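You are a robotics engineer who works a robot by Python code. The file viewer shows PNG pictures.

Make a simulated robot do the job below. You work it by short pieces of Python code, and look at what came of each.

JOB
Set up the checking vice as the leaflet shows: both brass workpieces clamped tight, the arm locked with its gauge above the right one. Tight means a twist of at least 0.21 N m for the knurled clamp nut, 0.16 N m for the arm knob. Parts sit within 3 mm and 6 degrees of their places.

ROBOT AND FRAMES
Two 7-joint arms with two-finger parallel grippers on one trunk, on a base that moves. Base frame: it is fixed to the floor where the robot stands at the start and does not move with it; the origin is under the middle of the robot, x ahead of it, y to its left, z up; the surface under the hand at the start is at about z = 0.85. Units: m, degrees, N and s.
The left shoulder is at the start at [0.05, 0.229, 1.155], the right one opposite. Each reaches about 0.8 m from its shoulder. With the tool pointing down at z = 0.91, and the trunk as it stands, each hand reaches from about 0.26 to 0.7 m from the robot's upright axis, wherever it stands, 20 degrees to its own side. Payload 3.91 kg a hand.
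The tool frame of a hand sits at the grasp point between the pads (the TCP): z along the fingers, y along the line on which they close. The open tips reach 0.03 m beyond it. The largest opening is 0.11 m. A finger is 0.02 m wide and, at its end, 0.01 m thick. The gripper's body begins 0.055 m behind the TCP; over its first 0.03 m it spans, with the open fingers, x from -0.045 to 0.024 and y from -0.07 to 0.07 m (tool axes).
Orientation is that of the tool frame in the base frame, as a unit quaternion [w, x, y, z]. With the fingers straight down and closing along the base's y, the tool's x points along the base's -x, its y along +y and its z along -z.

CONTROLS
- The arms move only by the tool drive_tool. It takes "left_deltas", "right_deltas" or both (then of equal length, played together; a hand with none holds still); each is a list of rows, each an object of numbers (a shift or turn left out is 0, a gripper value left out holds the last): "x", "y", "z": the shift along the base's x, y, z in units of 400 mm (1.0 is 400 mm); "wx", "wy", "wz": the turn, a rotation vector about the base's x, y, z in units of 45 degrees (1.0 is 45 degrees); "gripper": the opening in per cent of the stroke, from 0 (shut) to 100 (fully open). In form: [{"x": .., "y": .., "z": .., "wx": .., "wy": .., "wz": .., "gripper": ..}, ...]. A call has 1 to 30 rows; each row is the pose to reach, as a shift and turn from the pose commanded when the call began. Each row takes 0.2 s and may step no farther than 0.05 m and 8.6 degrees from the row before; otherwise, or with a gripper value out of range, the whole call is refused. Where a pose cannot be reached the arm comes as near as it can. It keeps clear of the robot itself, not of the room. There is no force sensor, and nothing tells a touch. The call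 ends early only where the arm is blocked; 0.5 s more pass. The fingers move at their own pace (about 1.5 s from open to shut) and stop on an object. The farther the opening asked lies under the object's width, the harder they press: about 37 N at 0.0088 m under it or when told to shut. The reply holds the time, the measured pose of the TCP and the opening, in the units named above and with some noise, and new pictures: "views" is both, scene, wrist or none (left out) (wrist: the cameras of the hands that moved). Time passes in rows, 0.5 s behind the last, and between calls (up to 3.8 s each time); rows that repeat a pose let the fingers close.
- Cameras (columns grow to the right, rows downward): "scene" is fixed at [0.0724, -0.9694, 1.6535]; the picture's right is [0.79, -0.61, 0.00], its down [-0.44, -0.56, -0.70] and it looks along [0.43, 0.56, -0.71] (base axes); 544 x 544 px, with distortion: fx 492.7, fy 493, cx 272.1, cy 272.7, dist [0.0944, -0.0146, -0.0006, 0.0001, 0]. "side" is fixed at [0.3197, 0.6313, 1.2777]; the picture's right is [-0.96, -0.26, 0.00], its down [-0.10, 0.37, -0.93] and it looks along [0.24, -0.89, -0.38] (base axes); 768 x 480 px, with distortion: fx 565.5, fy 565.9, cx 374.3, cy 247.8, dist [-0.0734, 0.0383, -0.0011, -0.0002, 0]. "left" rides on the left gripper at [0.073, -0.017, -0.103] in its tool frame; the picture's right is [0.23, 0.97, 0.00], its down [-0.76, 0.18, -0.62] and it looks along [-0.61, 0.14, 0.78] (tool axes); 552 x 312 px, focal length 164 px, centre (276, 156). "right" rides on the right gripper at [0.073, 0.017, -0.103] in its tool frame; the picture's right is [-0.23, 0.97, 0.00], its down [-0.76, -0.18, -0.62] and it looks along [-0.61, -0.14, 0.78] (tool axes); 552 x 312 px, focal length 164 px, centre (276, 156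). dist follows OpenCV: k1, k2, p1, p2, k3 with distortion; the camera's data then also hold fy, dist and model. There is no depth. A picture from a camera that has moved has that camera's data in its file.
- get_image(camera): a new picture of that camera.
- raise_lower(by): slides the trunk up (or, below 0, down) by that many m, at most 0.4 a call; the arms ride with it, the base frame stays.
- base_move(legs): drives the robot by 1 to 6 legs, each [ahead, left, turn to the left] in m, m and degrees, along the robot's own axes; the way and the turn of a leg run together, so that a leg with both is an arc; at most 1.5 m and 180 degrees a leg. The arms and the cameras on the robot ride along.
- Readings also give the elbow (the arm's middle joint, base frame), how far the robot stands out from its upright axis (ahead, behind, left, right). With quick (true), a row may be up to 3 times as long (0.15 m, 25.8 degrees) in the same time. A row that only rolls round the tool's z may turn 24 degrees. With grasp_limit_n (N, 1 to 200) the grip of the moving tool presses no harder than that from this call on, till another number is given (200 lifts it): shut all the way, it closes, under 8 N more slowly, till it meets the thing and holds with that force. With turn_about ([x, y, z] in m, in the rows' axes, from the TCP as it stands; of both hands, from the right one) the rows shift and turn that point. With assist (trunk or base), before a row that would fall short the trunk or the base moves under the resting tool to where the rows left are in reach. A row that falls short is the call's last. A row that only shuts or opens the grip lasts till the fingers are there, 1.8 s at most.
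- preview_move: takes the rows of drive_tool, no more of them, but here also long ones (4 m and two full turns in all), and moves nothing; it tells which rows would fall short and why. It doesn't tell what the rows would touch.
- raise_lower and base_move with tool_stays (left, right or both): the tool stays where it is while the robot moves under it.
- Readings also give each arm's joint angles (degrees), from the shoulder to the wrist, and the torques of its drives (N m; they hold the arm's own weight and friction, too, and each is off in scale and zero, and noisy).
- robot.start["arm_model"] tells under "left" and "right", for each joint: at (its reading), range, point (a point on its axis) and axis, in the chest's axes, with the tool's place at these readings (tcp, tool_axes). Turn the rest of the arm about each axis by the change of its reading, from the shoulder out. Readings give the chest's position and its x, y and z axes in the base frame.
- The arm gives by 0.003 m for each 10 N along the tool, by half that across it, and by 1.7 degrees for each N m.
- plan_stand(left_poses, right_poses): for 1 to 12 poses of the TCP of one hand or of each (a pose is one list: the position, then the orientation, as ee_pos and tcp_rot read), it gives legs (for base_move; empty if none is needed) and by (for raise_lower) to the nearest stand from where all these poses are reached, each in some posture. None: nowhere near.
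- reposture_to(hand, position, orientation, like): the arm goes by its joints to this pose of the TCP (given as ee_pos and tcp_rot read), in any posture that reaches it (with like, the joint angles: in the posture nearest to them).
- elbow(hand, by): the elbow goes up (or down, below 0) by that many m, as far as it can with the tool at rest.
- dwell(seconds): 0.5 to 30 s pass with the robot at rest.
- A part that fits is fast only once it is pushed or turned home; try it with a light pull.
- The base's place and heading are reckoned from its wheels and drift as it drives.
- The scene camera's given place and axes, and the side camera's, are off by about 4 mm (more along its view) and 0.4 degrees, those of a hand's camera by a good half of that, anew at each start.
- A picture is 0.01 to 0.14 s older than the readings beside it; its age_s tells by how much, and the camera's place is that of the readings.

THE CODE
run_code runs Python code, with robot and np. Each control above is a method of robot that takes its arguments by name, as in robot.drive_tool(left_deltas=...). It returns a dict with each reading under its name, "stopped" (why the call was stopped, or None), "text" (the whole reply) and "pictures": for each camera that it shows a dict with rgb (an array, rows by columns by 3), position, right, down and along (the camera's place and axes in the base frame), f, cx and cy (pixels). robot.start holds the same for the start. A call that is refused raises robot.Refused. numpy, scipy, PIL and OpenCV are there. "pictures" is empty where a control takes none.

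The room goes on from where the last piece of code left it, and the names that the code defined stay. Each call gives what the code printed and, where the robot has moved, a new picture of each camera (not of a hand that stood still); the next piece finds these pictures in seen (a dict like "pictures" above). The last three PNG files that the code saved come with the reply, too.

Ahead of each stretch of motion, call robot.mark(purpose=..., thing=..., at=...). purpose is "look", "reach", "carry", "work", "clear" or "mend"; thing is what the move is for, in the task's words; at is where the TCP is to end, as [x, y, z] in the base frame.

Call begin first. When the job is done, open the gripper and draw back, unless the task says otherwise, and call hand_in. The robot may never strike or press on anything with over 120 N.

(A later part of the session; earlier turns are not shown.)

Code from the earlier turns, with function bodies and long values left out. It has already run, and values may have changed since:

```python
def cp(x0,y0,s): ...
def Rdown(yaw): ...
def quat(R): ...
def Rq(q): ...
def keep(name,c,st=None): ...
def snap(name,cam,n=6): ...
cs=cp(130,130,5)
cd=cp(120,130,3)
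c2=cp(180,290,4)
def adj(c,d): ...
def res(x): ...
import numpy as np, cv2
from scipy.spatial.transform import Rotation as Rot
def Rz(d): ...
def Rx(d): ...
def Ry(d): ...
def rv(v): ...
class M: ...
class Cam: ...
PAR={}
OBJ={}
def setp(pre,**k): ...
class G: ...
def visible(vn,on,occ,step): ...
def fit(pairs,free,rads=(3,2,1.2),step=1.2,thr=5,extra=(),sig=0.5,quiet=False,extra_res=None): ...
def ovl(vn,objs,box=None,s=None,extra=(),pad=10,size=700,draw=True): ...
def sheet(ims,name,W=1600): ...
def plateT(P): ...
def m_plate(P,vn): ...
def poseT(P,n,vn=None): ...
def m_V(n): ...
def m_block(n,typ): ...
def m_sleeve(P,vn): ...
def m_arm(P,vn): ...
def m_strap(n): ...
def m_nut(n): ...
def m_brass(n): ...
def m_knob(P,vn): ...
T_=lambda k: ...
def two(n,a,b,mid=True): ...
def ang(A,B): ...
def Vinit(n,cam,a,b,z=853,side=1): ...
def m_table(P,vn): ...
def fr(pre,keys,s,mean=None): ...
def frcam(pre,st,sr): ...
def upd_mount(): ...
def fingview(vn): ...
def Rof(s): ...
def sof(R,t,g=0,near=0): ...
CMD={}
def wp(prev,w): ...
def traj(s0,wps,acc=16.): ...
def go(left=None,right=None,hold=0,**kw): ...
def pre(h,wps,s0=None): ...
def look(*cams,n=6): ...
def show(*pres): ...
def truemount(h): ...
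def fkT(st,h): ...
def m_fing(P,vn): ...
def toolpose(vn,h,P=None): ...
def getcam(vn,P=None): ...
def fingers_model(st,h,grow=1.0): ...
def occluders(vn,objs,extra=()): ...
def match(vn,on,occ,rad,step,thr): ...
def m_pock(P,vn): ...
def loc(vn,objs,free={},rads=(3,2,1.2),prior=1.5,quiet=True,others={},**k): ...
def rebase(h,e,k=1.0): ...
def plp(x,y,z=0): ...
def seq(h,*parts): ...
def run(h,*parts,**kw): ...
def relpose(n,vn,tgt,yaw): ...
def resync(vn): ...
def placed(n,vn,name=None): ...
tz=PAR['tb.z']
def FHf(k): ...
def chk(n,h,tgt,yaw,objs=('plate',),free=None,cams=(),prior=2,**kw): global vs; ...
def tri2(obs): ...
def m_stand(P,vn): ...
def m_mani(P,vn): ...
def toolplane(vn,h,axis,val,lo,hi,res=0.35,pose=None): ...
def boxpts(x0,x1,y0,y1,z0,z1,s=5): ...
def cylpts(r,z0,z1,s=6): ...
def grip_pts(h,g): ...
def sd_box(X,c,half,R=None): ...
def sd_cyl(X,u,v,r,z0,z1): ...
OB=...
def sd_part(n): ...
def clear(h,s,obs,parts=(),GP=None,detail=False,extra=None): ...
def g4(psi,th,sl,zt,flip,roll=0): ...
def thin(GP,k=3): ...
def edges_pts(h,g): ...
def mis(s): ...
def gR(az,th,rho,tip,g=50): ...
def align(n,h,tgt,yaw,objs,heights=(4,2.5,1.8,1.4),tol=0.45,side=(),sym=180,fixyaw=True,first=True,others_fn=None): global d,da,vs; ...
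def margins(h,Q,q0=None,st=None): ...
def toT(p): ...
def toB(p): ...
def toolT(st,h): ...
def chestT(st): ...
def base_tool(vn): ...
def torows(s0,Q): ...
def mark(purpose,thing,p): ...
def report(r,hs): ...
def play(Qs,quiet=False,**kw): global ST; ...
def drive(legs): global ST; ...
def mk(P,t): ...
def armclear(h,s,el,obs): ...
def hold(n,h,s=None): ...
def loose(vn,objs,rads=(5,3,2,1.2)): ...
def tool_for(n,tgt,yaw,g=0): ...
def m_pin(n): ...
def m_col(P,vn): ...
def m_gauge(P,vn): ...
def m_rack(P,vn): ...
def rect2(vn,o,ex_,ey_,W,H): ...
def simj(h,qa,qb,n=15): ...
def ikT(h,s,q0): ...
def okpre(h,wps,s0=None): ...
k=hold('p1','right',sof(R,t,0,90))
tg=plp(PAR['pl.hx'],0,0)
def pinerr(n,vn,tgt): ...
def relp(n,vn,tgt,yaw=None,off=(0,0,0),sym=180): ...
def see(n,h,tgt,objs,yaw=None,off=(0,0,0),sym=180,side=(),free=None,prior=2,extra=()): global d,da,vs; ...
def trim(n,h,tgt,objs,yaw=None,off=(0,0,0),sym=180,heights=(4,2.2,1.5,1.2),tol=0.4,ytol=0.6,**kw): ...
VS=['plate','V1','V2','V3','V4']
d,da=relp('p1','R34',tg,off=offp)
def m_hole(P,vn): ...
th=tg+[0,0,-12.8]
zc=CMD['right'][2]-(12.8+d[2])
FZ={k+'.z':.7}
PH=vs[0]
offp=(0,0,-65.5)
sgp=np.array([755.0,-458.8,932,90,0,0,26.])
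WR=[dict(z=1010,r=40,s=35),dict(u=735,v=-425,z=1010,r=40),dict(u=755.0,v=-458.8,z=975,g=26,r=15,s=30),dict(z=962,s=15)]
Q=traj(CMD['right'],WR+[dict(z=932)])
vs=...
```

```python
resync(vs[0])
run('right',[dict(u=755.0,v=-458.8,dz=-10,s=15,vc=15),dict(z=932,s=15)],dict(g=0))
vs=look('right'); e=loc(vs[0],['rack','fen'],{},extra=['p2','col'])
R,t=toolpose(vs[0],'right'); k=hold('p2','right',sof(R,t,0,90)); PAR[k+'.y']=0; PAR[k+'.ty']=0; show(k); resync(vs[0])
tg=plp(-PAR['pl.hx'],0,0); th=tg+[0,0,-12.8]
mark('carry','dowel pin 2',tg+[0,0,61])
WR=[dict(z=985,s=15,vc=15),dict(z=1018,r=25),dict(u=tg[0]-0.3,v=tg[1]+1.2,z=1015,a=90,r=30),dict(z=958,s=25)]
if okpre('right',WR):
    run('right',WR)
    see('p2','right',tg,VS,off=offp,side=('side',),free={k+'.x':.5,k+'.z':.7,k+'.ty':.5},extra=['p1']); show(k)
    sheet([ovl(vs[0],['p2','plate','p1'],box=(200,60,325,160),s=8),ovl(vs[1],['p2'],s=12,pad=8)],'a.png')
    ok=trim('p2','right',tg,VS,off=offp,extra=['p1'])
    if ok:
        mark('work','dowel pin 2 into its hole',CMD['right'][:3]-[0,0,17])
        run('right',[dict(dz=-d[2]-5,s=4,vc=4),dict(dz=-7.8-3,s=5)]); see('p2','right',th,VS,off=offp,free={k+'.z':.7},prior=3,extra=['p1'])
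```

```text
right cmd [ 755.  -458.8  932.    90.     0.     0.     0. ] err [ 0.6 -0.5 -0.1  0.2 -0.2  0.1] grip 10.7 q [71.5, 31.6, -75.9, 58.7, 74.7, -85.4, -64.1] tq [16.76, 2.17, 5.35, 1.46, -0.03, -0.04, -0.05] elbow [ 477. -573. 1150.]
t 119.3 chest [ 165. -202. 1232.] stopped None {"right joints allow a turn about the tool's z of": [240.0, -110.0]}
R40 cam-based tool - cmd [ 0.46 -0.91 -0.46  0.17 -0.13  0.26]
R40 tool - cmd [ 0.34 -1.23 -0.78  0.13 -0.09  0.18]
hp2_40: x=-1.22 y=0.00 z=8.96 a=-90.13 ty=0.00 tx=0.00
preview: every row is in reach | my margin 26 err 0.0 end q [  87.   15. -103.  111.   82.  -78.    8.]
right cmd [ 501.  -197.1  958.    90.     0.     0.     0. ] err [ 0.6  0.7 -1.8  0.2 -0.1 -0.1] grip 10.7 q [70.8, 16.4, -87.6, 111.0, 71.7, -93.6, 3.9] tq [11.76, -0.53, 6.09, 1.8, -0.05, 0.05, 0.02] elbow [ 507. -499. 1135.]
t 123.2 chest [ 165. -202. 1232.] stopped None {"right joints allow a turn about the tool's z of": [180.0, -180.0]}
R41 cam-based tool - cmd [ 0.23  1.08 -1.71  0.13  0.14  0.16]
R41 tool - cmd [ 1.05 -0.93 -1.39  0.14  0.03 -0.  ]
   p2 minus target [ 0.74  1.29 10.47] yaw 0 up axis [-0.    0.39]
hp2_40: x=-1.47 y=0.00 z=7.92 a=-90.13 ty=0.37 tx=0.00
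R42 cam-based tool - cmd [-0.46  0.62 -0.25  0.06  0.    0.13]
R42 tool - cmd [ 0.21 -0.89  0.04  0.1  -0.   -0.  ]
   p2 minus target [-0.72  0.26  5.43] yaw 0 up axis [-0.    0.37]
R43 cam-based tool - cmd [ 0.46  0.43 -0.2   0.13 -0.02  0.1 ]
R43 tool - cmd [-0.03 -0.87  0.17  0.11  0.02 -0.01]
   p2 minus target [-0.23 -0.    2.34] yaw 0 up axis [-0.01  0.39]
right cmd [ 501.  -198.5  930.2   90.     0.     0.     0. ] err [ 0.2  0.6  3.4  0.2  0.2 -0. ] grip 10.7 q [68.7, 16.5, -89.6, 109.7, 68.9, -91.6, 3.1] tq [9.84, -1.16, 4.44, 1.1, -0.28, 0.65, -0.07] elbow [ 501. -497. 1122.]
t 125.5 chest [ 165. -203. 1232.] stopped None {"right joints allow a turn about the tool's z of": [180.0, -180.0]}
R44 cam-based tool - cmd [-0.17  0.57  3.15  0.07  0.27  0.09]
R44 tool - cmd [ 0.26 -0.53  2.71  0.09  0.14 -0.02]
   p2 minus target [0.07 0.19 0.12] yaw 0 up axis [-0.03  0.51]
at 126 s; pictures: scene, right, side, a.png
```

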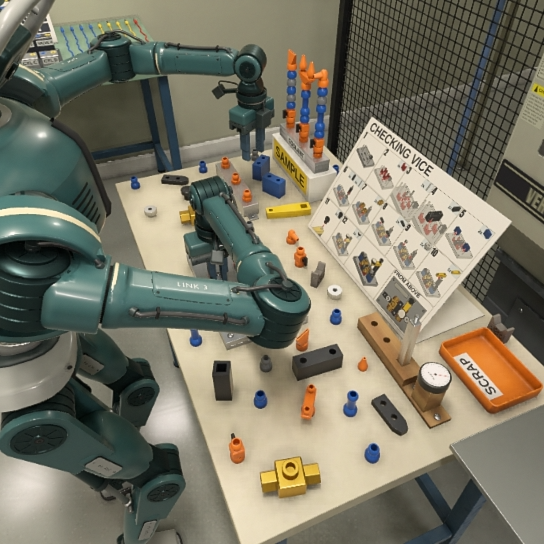

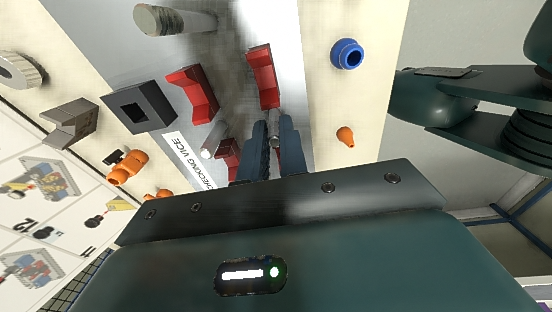

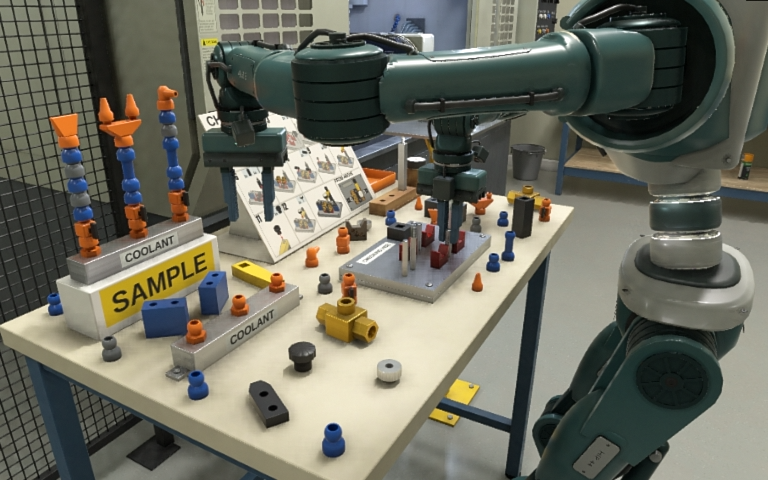

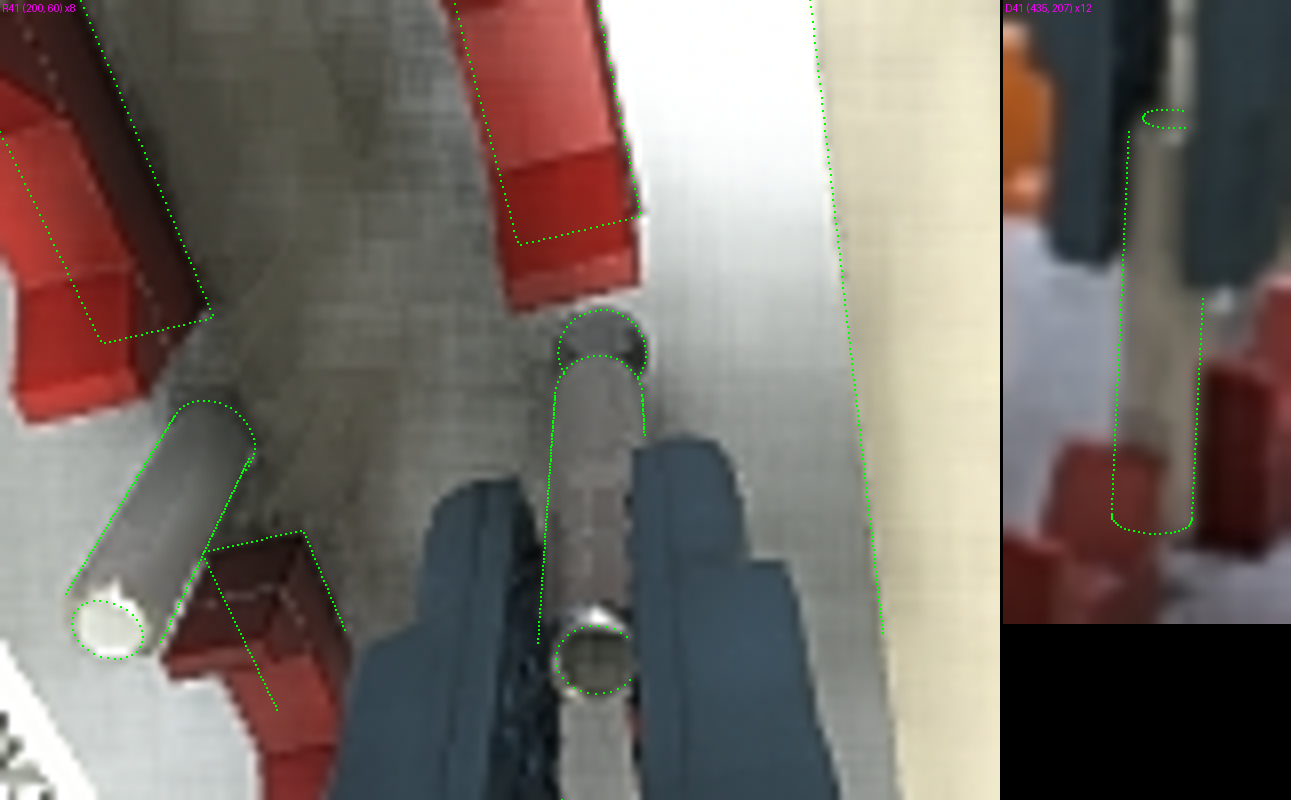

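```python
placed('p2',vs[0]); resync(vs[0]); CMD['right'][2]-=2.7
cS=getcam('S0'); cD=getcam('D0')
CL={}
def clut(n,X,r,h): CL[n]=(X[0],X[1],r,h); print(n,np.round(X[:2]),r,h)
for n,uv,r,h in [('cone1',(732,306),10,30),('grey1',(344,307),12,35),('blue1',(322,450),12,35),('Ybase',(513,492),12,30),('long1',(682,484),12,62),('blue2',(770,668),12,35),('valve1',(229,665),17,58),('blue3',(624,117),12,35),('fan',(489,224),12,25),('long2',(63,205),12,62),('blue4',(47,117),12,35)]:
    clut(n,cS.onz(c2(*uv),tz+4),r,h)
for n,uv,r,h in [('cone2',(243,803),10,30),('valve2',(479,515),20,58),('grey2',(598,502),12,35),('elbow',(805,553),22,40),('valve3',(848,668),22,58),('rustV',(940,750),24,43)]:
    clut(n,cS.onz(cs(*uv),tz+4),r,h)
for n,uv,r,h in [('blue5',(640,950),12,35),('blue6',(234,785),12,35),('grey3',(-25,672),12,35)]: clut(n,cD.onz(cd(*uv),tz+5),r,h)
r32=cp(130,0,4.5)
fa_=tri2([('S0',c2(466,196)),('R32',r32(1324,391))]); fb_=tri2([('S0',c2(514,156)),('R32',r32(1170,484))])
ya=tri2([('S0',c2(525,386)),('D0',cd(1059,196))]); yb=tri2([('S0',c2(508,474)),('D0',cd(1107,188))])
def sd_caps(X,A,B,r):
    t=np.clip((X-A)@(B-A)/((B-A)@(B-A)),0,1); return np.linalg.norm(X-(A+t[:,None]*(B-A)),axis=1)-r
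def sd_wall(X,A,B,r,ztop):
    Y=X.copy(); Y[:,2]=np.maximum(X[:,2]-ztop,0); return sd_caps(Y,A*[1,1,0],B*[1,1,0],0)-r
OB['clutter']=lambda X:np.min([sd_cyl(X,u,v,r,tz,tz+h) for u,v,r,h in CL.values()]+[sd_wall(X,fa_,fb_,6,fa_[2]-3),sd_wall(X,ya,yb,9,ya[2]-5)],0)
for g in (42,46):
    s=np.array([PAR['fen.u'],PAR['fen.v'],tz+14+30,PAR['fen.a'],0,0,g]); print(g,clear('right',s,['clutter','rack','plate'],['col'],detail=3))
    s=np.r_[plp(0,0,44),0,0,0,g]; print(clear('right',s,['studs','plate'],['V1','V2','V3','V4','p1','p2'],detail=3))
```

```text
p2p: u=501.30 v=-197.56 z=75.58 a=-0.05
cone1 [ 693. -480.] 10 30
grey1 [ 522. -407.] 12 35
blue1 [ 483. -474.] 12 35
Ybase [ 553. -527.] 12 30
long1 [ 623. -553.] 12 62
blue2 [ 615. -639.] 12 35
valve1 [ 410. -550.] 17 58
blue3 [ 703. -356.] 12 35
fan [ 607. -391.] 12 25
long2 [ 416. -294.] 12 62
blue4 [ 425. -235.] 12 35
cone2 [ 422. -144.] 10 30
valve2 [585.   3.] 20 58
grey2 [643. -11.] 12 35
elbow [723. -89.] 22 40
valve3 [ 706. -172.] 22 58
rustV [ 721. -237.] 24 43
blue5 [422. 298.] 12 35
blue6 [619. 301.] 12 35
grey3 [783. 301.] 12 35
[ 591.  -395.9  890.1] [[0.1, 0.3], [0.1, 0.5]]
[ 623.6 -380.8  889.7] [[-0.2, -0.5], [-0.2, -0.8]]
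[ 567.8 -503.9  895.6] [[-0.0, 0.0], [-0.0, -0.0]]
[ 541.8 -539.7  896.4] [[0.0, -0.0], [0.0, 0.0]]
42 [(('fing', 'clutter'), 10.4), (('body', 'clutter'), 50.6), (('fing', 'plate'), 71.8)]
[(('fing', 'V3'), 12.7), (('fing', 'V2'), 12.9), (('fing', 'V1'), 13.5)]
46 [(('fing', 'clutter'), 8.7), (('body', 'clutter'), 50.6), (('fing', 'plate'), 69.9)]
[(('fing', 'V3'), 12.7), (('fing', 'V2'), 12.9), (('fing', 'V1'), 13.5)]
at 126 s; pictures: none, as the robot has not moved
```

```python
mark('clear','dowel pin 2',[501,-198,1000])
run('right',dict(g=24,dz=1.5),quiet=True)
sg=np.array([PAR['fen.u'],PAR['fen.v'],tz+44,PAR['fen.a'],0,0,44])
WR=[dict(z=1012,r=30,s=35),dict(u=sg[0],v=sg[1],z=1005,a=sg[3],g=44,r=45),dict(z=sg[2],s=28)]
Q=traj(CMD['right'],WR); print(min((clear('right',s,['clutter','rack','studs'],['col','p1'],detail=1)[0][::-1]) for s in Q))
assert okpre('right',WR)
mark('reach','black fence block',sg); run('right',WR,dict(g=0))
vs=look('right','left','side'); e=loc(vs[0],['plate','rack'],{},extra=['fen','col'])
R,t=toolpose(vs[0],'right'); k=hold('fen','right',sof(R,t,0,0)); PAR[k+'.y']=0; PAR[k+'.ty']=0; PAR[k+'.a']=0; show(k); resync(vs[0])
e=loc(vs[1],['plate','b1','b2','arm','stand','mani'],{})
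fit({vs[1]:['p1','p2'],vs[2]:['p1','p2']},{**fr('p1p','u v',1),**fr('p2p','u v',1),**fr('p1p','tx ty',1),**fr('p2p','tx ty',1)},extra=VS,rads=(1.5,1))
print(plp(30.1,0),plp(-30.1,0))
sheet([ovl(vs[1],['p1','p2'],s=10,extra=VS),ovl(vs[2],['p1','p2'],s=10,extra=VS)],'a.png')
```

```text
(9.6, ('fing', 'clutter'))
preview: every row is in reach | my margin 27 err 0.0 end q [ 73.  51. -95. 100.  76. -74.  56.]
right cmd [ 611.3 -446.1  894.    -3.8    0.     0.     0. ] err [-0.4  1.4  0.4  0.2 -0.1 -0.2] grip 30.0 q [60.0, 50.7, -77.3, 100.4, 69.4, -82.8, 52.9] tq [11.69, 2.64, 6.21, 2.18, 0.14, 0.09, -0.03] elbow [ 406. -657. 1126.]
t 131.1 chest [ 165. -202. 1231.] stopped None {"right joints allow a turn about the tool's z of": [120.0, -230.0]}
R45 cam-based tool - cmd [-0.26  0.83  0.18  0.28  0.08 -0.24]
L45 cam-based tool - cmd [-0.76  1.19 -0.41  0.05  0.3   0.11]
R45 tool - cmd [ 1.1  -0.16  0.08  0.3   0.04 -0.31]
hfen_45: x=1.08 y=0.00 z=44.08 a=0.00 ty=0.00 tx=0.00
L45 tool - cmd [-0.28  0.28 -0.47 -0.03  0.3   0.03]
L45/p2 n75 e0.23 D45/p1 n61 e0.25 D45/p2 n75 e0.25
p1p: u=561.12(0.53) v=-198.64(0.87) 
p2p: u=501.42(0.24) v=-198.33(0.41) 
p1p: tx=0.15(0.96) ty=-0.19(0.77) 
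p2p: tx=-0.63(0.78) ty=-0.06(0.50) 
[ 561.4515 -198.5171  872.7211] [ 501.2518 -198.3276  872.7211]
at 131 s; pictures: scene, right, side, a.png
```

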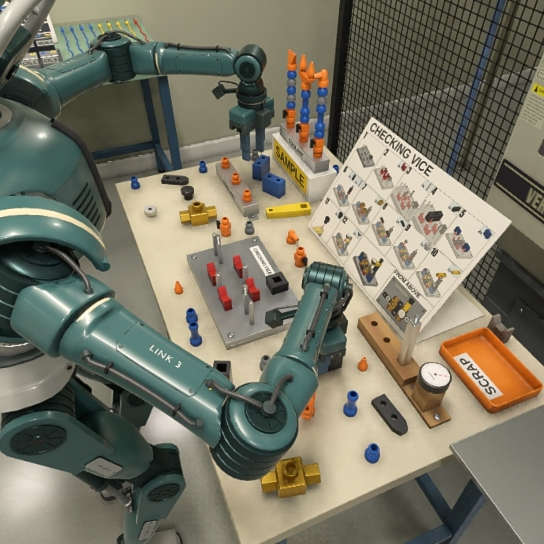

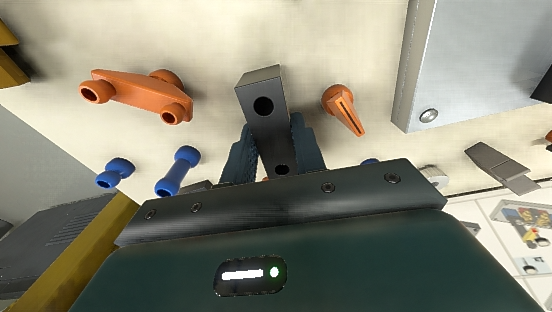

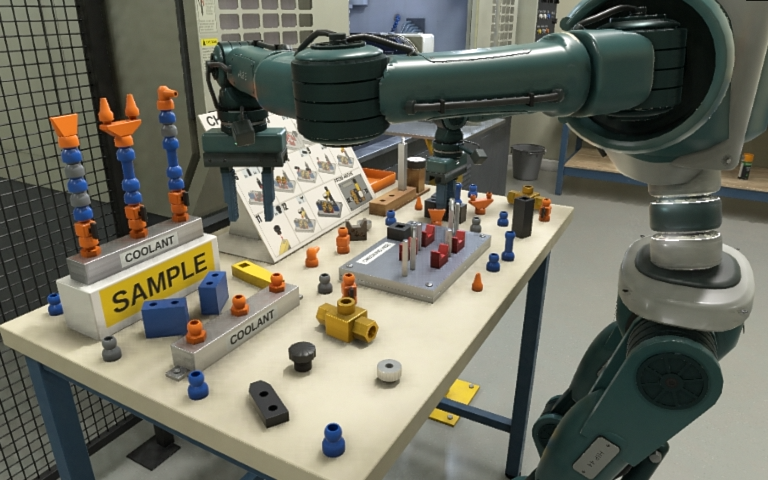

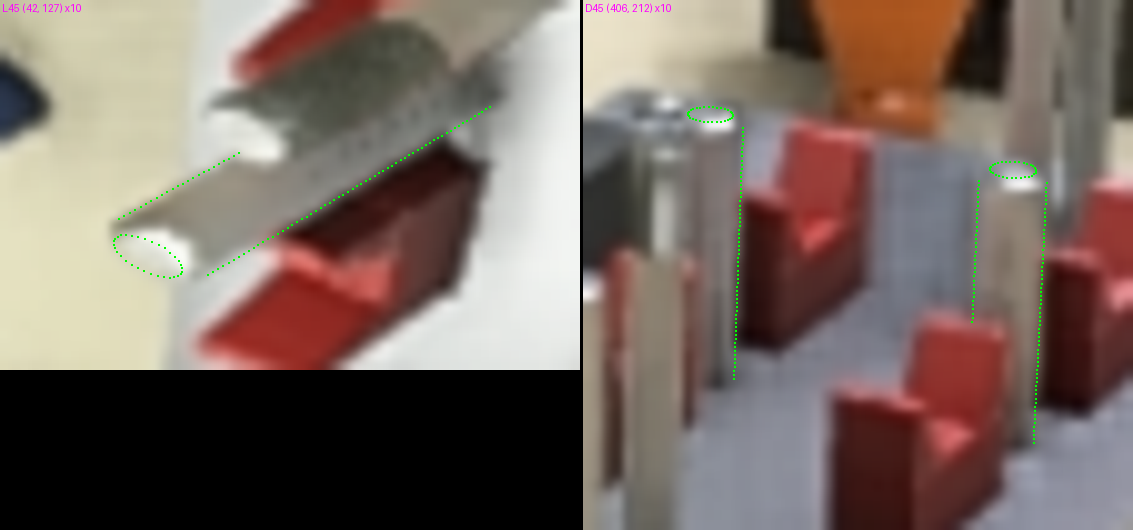

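```python
setp('p1p',tx=0,ty=0,u=561.3,v=-198.55); setp('p2p',tx=0,ty=0,u=501.3,v=-198.3)
tg=plp(0,0,52.8)
mark('carry','black fence block',plp(0,0,44))
WR=[dict(z=1020,r=45,s=35),dict(u=tg[0]-0.5,v=tg[1]+0.8,z=1020,a=-0.4,r=25),dict(z=tg[2]+44+11,s=20)]
assert okpre('right',WR)
run('right',WR)
VP=VS+['p1','p2']
see('fen','right',tg,VP,yaw=PAR['pl.a'],side=('side','scene'),free=FHf(k)); show(k)
sheet([ovl(vs[0],VP+['fen'],box=(150,0,420,190),s=4),ovl(vs[1],['fen','p1','p2'],s=8,pad=8,extra=VS)],'a.png')
```

```text
preview: every row is in reach | my margin 24 err 0.0 end q [  90.   16. -101.  107.   86.  -80.   92.]
right cmd [ 530.9 -197.6  980.5   -0.4    0.     0.     0. ] err [-3.9  0.5  0.2 -0.2  0.1 -0. ] grip 30.0 q [72.6, 16.1, -83.8, 107.2, 74.5, -96.0, 90.3] tq [14.51, -1.22, 8.57, 2.01, 0.03, 0.06, -0.07] elbow [ 509. -496. 1147.]
t 134.2 chest [ 165. -202. 1234.] stopped None {"right joints allow a turn about the tool's z of": [90.0, -260.0]}
R46 cam-based tool - cmd [-3.5   1.09 -0.12 -0.2   0.29  0.05]
R46 tool - cmd [-2.9  -0.43  0.03 -0.3   0.34  0.01]
   fen minus target [-4.01 -0.01 10.65] yaw -0.95 up axis [0.71 0.51]
hfen_45: x=0.35 y=-0.40 z=44.38 a=-0.43 ty=0.37 tx=0.53
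at 134 s; pictures: scene, right, side, a.png
```

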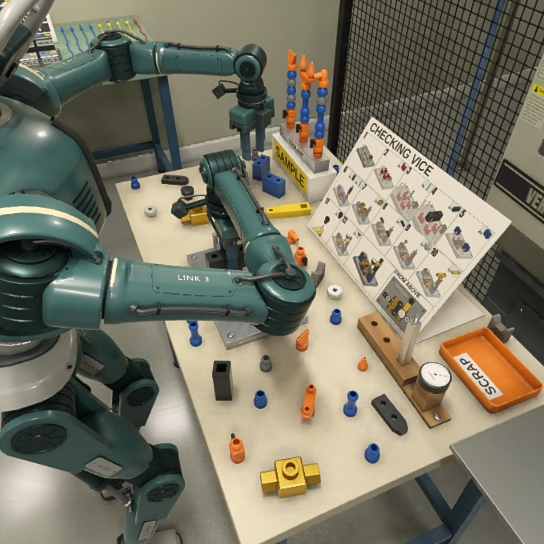

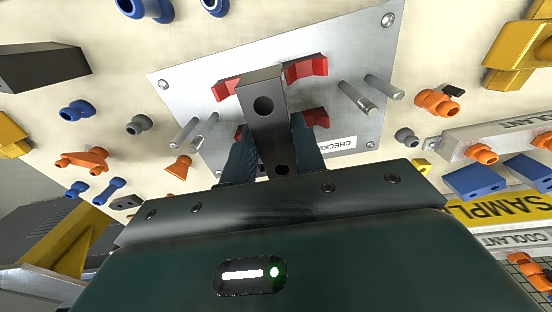

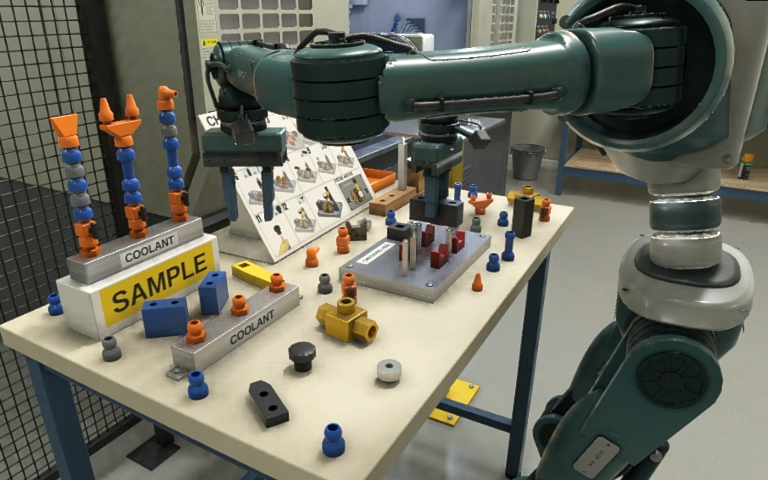

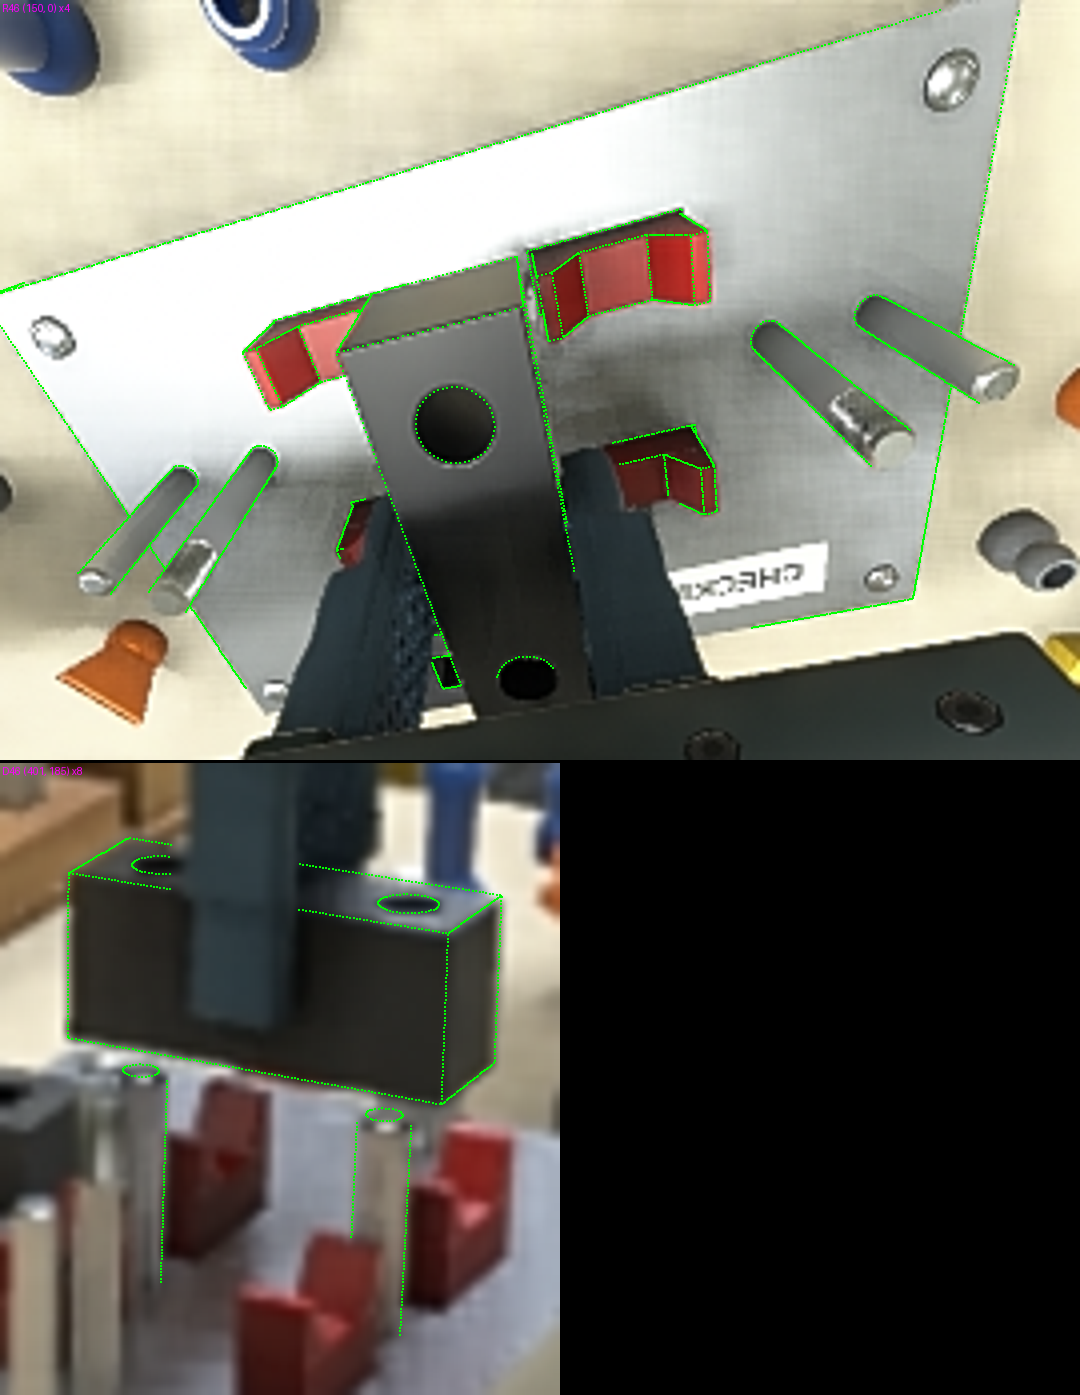

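```python
def correct(n,h,vn,tgt,yaw=None,off=(0,0,0),sym=180,gain=1.,tilt=0.8,dz=0,s=8):
    R,t=poseT(PAR,n,vn); Rt,tt=toolpose(vn,h); p=t+R@np.asarray(off,float); up=R[:,2]
    da_=0 if yaw is None else (Rot.from_matrix(R).as_euler('ZYX',degrees=True)[0]-yaw+sym/2)%sym-sym/2
    dR=Rz(-da_ if abs(da_)>0.35 else 0)@rv(np.cross(up,[0,0,1])*tilt)
    dt=np.r_[(tgt-p)[:2]*gain,dz]-(dR-np.eye(3))@(p-tt); n_=sof(dR@Rof(CMD[h]),CMD[h][:3]+dt,CMD[h][6],CMD[h][3])
    return dict(p=n_[:3],a=n_[3],ty=n_[4],tx=n_[5],s=s)
def trim(n,h,tgt,objs,yaw=None,off=(0,0,0),sym=180,heights=(4,2.2,1.5,1.2),tol=0.4,ytol=0.6,tilt=0.8,**kw):
    for i,hh in enumerate(heights):
        if i>0 and np.abs(d[:2]).max()<tol and abs(da)<ytol: return True
        run(h,[correct(n,h,vs[0],tgt,yaw,off,sym,0.88 if np.hypot(*d[:2])>1 else 1.,tilt if i==0 else 0,min(0,hh-d[2]))],quiet=True)
        see(n,h,tgt,objs,yaw,off,sym,**kw)
    return np.abs(d[:2]).max()<tol*1.4
ok=trim('fen','right',tg,VP,yaw=PAR['pl.a'],tol=0.5)
if ok:
    mark('work','black fence block down the dowel pins',plp(0,0,44))
    run('right',[dict(dz=-d[2]-8,s=4)]); see('fen','right',tg,VP,yaw=PAR['pl.a'],side=('side',))
    sheet([ovl(vs[0],VP+['fen'],box=(150,0,420,190),s=4),ovl(vs[1],['fen','p1','p2'],s=8,pad=8,extra=VS)],'a.png')
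```

```text
R47 cam-based tool - cmd [-3.25  0.84  0.17 -0.08  0.15  0.11]
R47 tool - cmd [-2.08 -0.13  0.32 -0.18  0.18  0.06]
   fen minus target [0.46 0.34 4.29] yaw 0.11 up axis [-0.02  0.06]
right cmd [ 533.9 -197.9  961.6    0.5   -0.6    0.4    0. ] err [-1.6  0.9 -0.5 -0.   0.1 -0. ] grip 30.0 q [71.0, 16.4, -85.4, 106.0, 71.6, -93.6, 88.1] tq [14.9, -1.06, 8.94, 2.48, -0.02, 0.12, -0.08] elbow [ 506. -496. 1135.]
t 136.1 chest [ 165. -202. 1234.] stopped None {"right joints allow a turn about the tool's z of": [90.0, -260.0]}
R48 cam-based tool - cmd [-2.02  1.59 -0.56 -0.09  0.19  0.11]
R48 tool - cmd [-1.52  0.68  0.15 -0.16  0.22  0.02]
   fen minus target [ 0.99  1.11 -8.17] yaw 0.13 up axis [0.02 0.1 ]
at 136 s; pictures: scene, right, side, a.png
```

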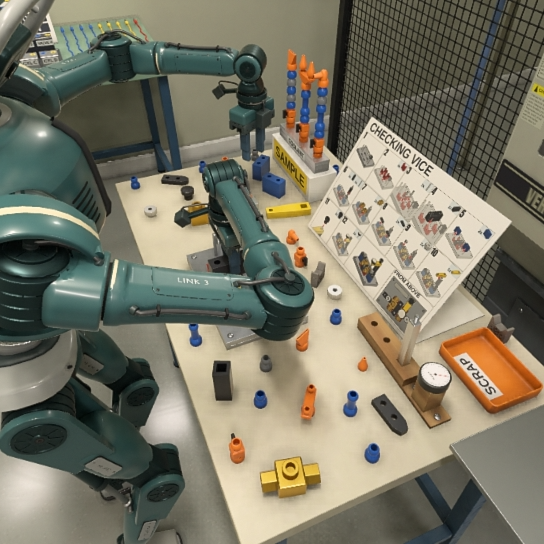

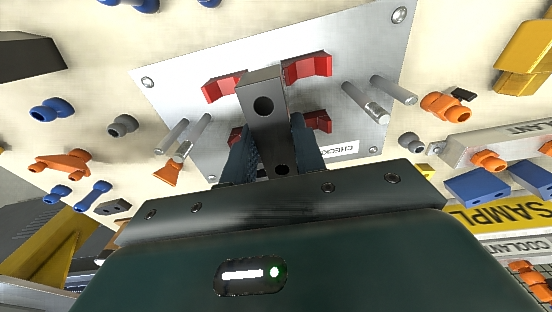

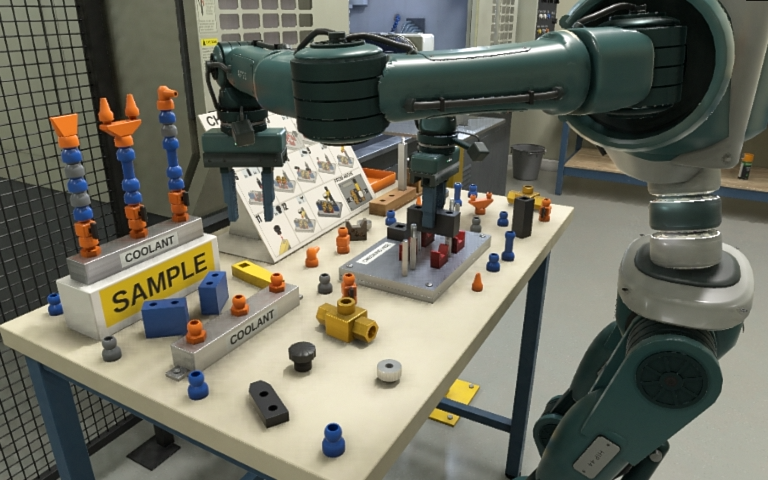

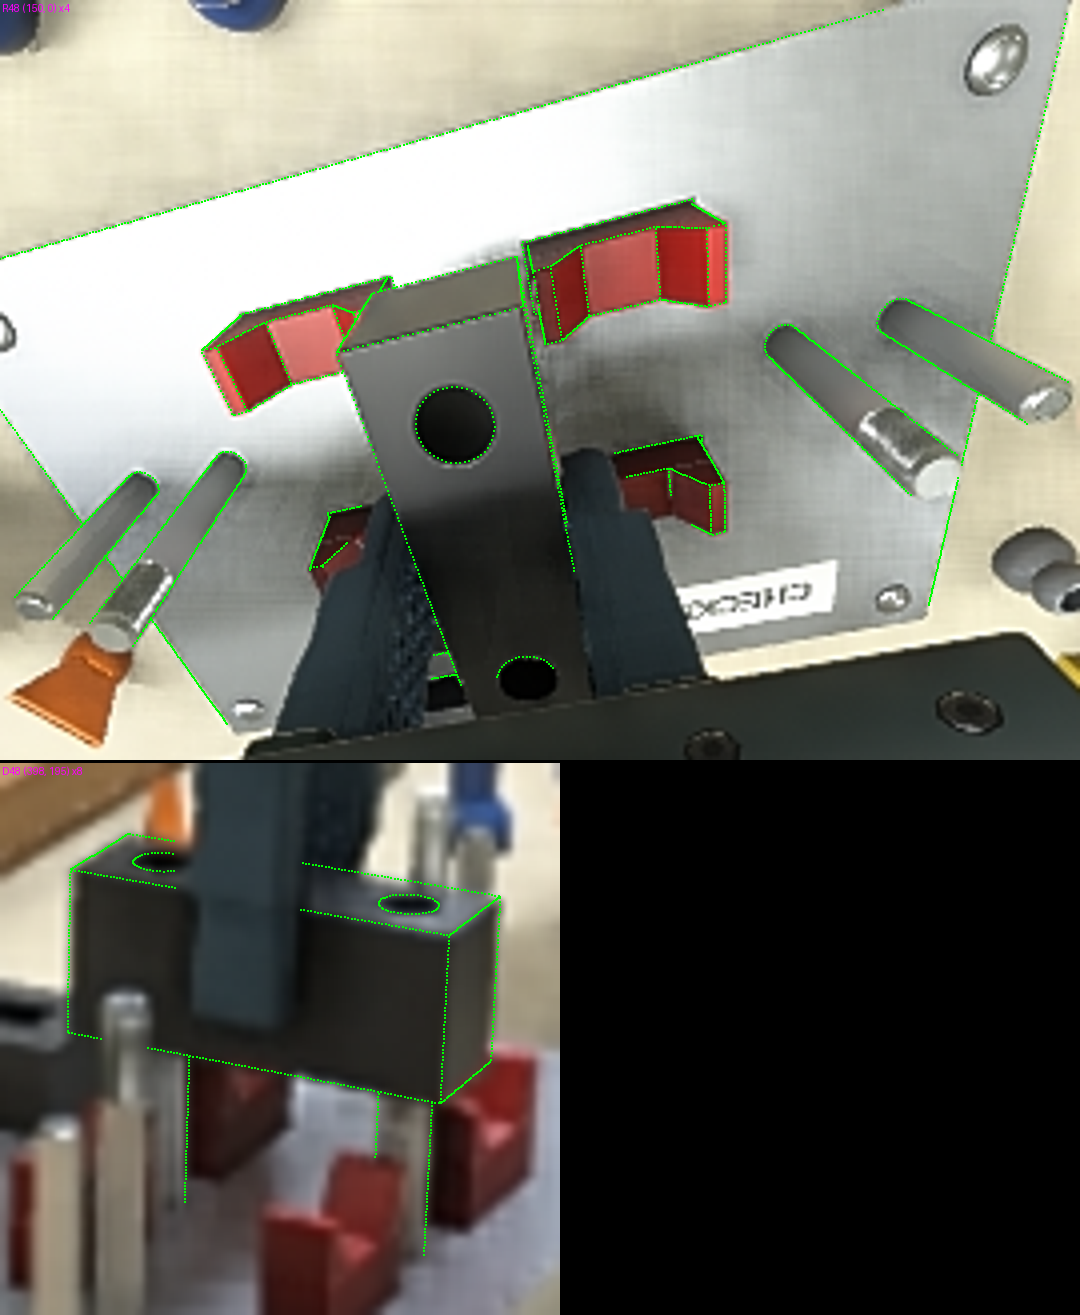

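```python
tb_=plp(0,0,0)
run('right',[dict(du=-0.9,dv=-1.0,dz=-5,s=6,vc=6),dict(dz=-17,s=8)],quiet=True); see('fen','right',tb_,VS,yaw=PAR['pl.a'])
if d[2]<26:
    run('right',[dict(du=-d[0]*.8,dv=-d[1]*.8,dz=-6,s=7,vc=7),dict(dz=-(d[2]-6)-4.5,s=8)]); see('fen','right',tb_,VS,yaw=PAR['pl.a'],side=('side',),free={k+'.z':.7,k+'.ty':.5},prior=3)
sheet([ovl(vs[0],VP+['fen'],box=(150,0,420,190),s=4)],'a.png')
```

```text
R49 cam-based tool - cmd [-1.19  2.27 -0.34 -0.08  0.07  0.13]
R49 tool - cmd [-0.42  0.6  -1.11 -0.23  0.27  0.02]
   fen minus target [ 1.15  0.03 21.36] yaw 0.07 up axis [0.07 0.1 ]
right cmd [ 532.1 -199.   913.7    0.5   -0.6    0.4    0. ] err [-0.5  1.   5.5 -0.   0.3 -0. ] grip 30.0 q [66.9, 16.3, -88.5, 103.2, 67.0, -89.8, 86.6] tq [11.86, -0.83, 5.34, 1.82, -0.15, 0.23, 0.03] elbow [ 496. -496. 1116.]
t 138.3 chest [ 164. -201. 1234.] stopped None {"right joints allow a turn about the tool's z of": [100.0, -260.0]}
R50 cam-based tool - cmd [-1.02  1.75  4.8  -0.17  0.46 -0.07]
R50 tool - cmd [-0.97  0.89  4.37 -0.27  0.54 -0.04]
   fen minus target [-0.54  0.25  0.82] yaw 0.02 up axis [0.49 0.16]
at 138 s; pictures: scene, right, side, a.png
```

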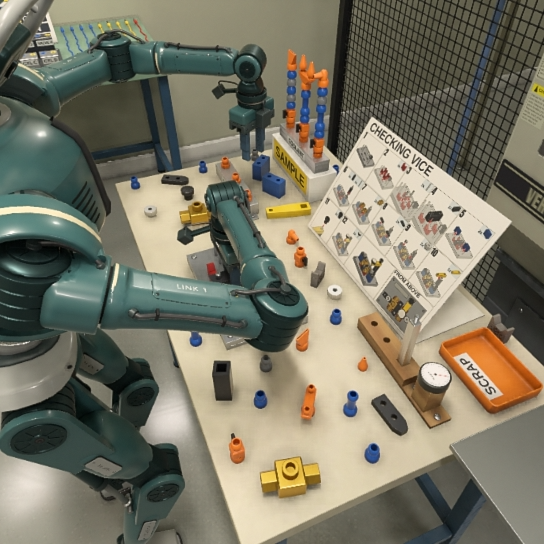

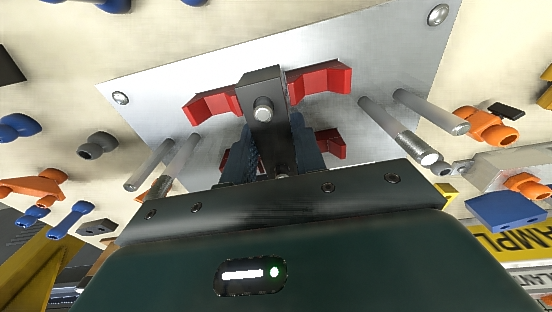

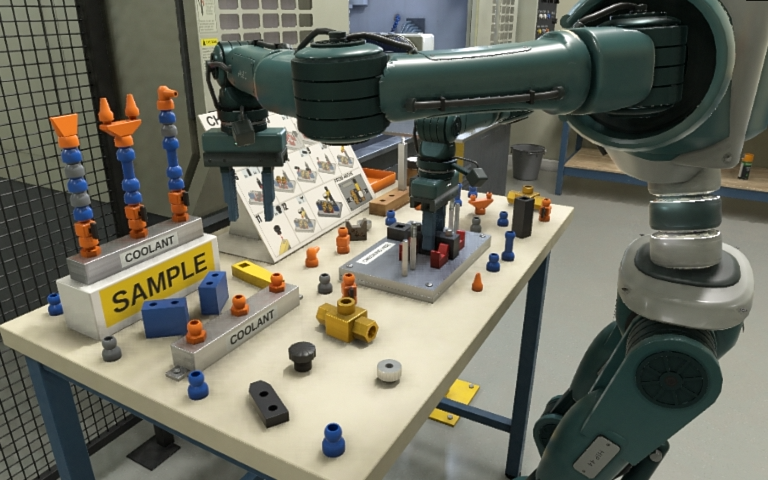

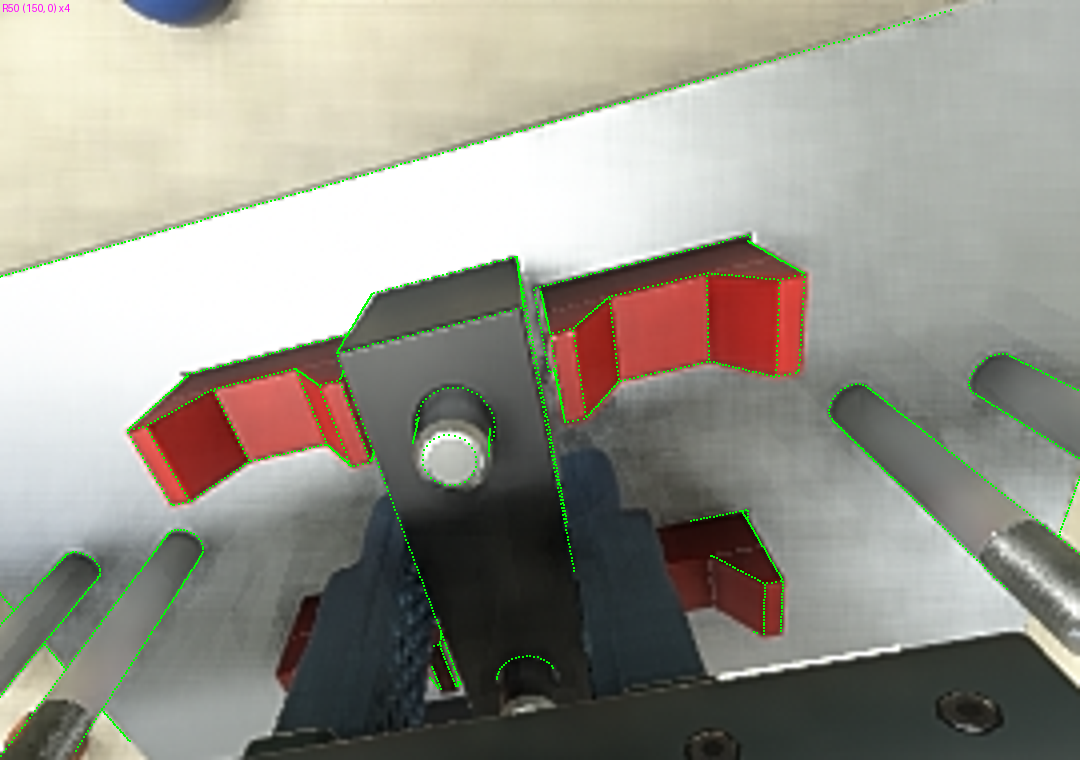

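```python
placed('fen',vs[0]); PAR['fenp.z']=PAR['pl.z']-tz; resync(vs[0]); CMD['right'][2]-=4.4; CMD['right'][0]+=1.5
mark('clear','black fence block',[720,-500,1100])
WR=[dict(z=1030,r=50,ty=0,tx=0,a=0),dict(u=715,v=-495,z=1100,g=30)]
assert okpre('right',WR)
run('right',dict(g=42,dz=3),WR)
vs=look('right','left','side','scene')
def m_studs(P,vn):
    p=G(P,'pl'); m=M()
    for sy in (1,-1):
        m.cylinder(0,sy*p.sy,p.sr,0,p.sh-p.tl,top=False); m.cylinder(0,sy*p.sy,p.tr,p.sh-p.tl,p.sh,bot=True); m.cylinder(0,sy*p.qy,p.qr,0,p.qh-1.8,top=False); m.circle((0,sy*p.qy,p.qh),p.qc)
    return m.at(*plateT(P))
OBJ['studs']=m_studs; setp('pl',tl=19,tr=4.6,qc=3.0)
SV=['L2','L8','L12','L18','L19','R46','R47','R48','R50','R44','D0']
fit({v:['studs'] for v in SV},{**fr('pl','sy sr sh tl tr qy qr qh qc',1.5)},rads=(3,2,1.2),step=0.8)
sheet([ovl('L8',['studs'],box=(205,0,275,112),s=7),ovl('L19',['studs'],box=(310,15,410,140),s=6),ovl('R48',['studs'],box=(330,65,425,135),s=7),ovl('D0',['studs'],box=(395,218,425,280),s=12)],'a.png')
```

```text
fenp: u=530.82 v=-198.17 z=23.58 a=-0.16
preview: every row is in reach | my margin 24 err 0.0 end q [ 102.   44. -100.   76.   99.  -91.   31.]
right cmd [ 715. -495. 1100.    0.    0.    0.   30.] err [-2.8  0.4  2.3  0.3  0.   0. ] grip 30.7 q [85.1, 44.0, -70.9, 76.7, 82.8, -104.4, 31.3] tq [14.64, 0.75, 6.17, 1.05, -0.04, 0.06, 0.03] elbow [ 453. -631. 1219.]
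t 141.5 chest [ 165. -201. 1233.] stopped None {"right joints allow a turn about the tool's z of": [140.0, -200.0]}
R51 cam-based tool - cmd [-2.73 -0.38  1.68  0.18  0.12 -0.01]
L51 cam-based tool - cmd [-0.54  1.41 -0.23  0.04  0.33  0.08]
L2/studs n440 e0.21 L8/studs n355 e0.21 L12/studs n320 e0.19 L18/studs n286 e0.39 L19/studs n294 e0.54 R46/studs n859 e0.28 R47/studs n858 e0.27 R48/studs n874 e0.26 R50/studs n752 e0.20 R44/studs n235 e0.50 D0/studs n897 e0.36
pl: sy=82.93(0.02) sr=4.67(0.02) sh=81.59(0.10) tl=20.90(0.13) tr=4.84(0.01) qy=113.00(0.02) qr=4.72(0.02) qh=64.21(0.06) qc=3.40(0.03)
at 142 s; pictures: scene, right, side, a.png
```

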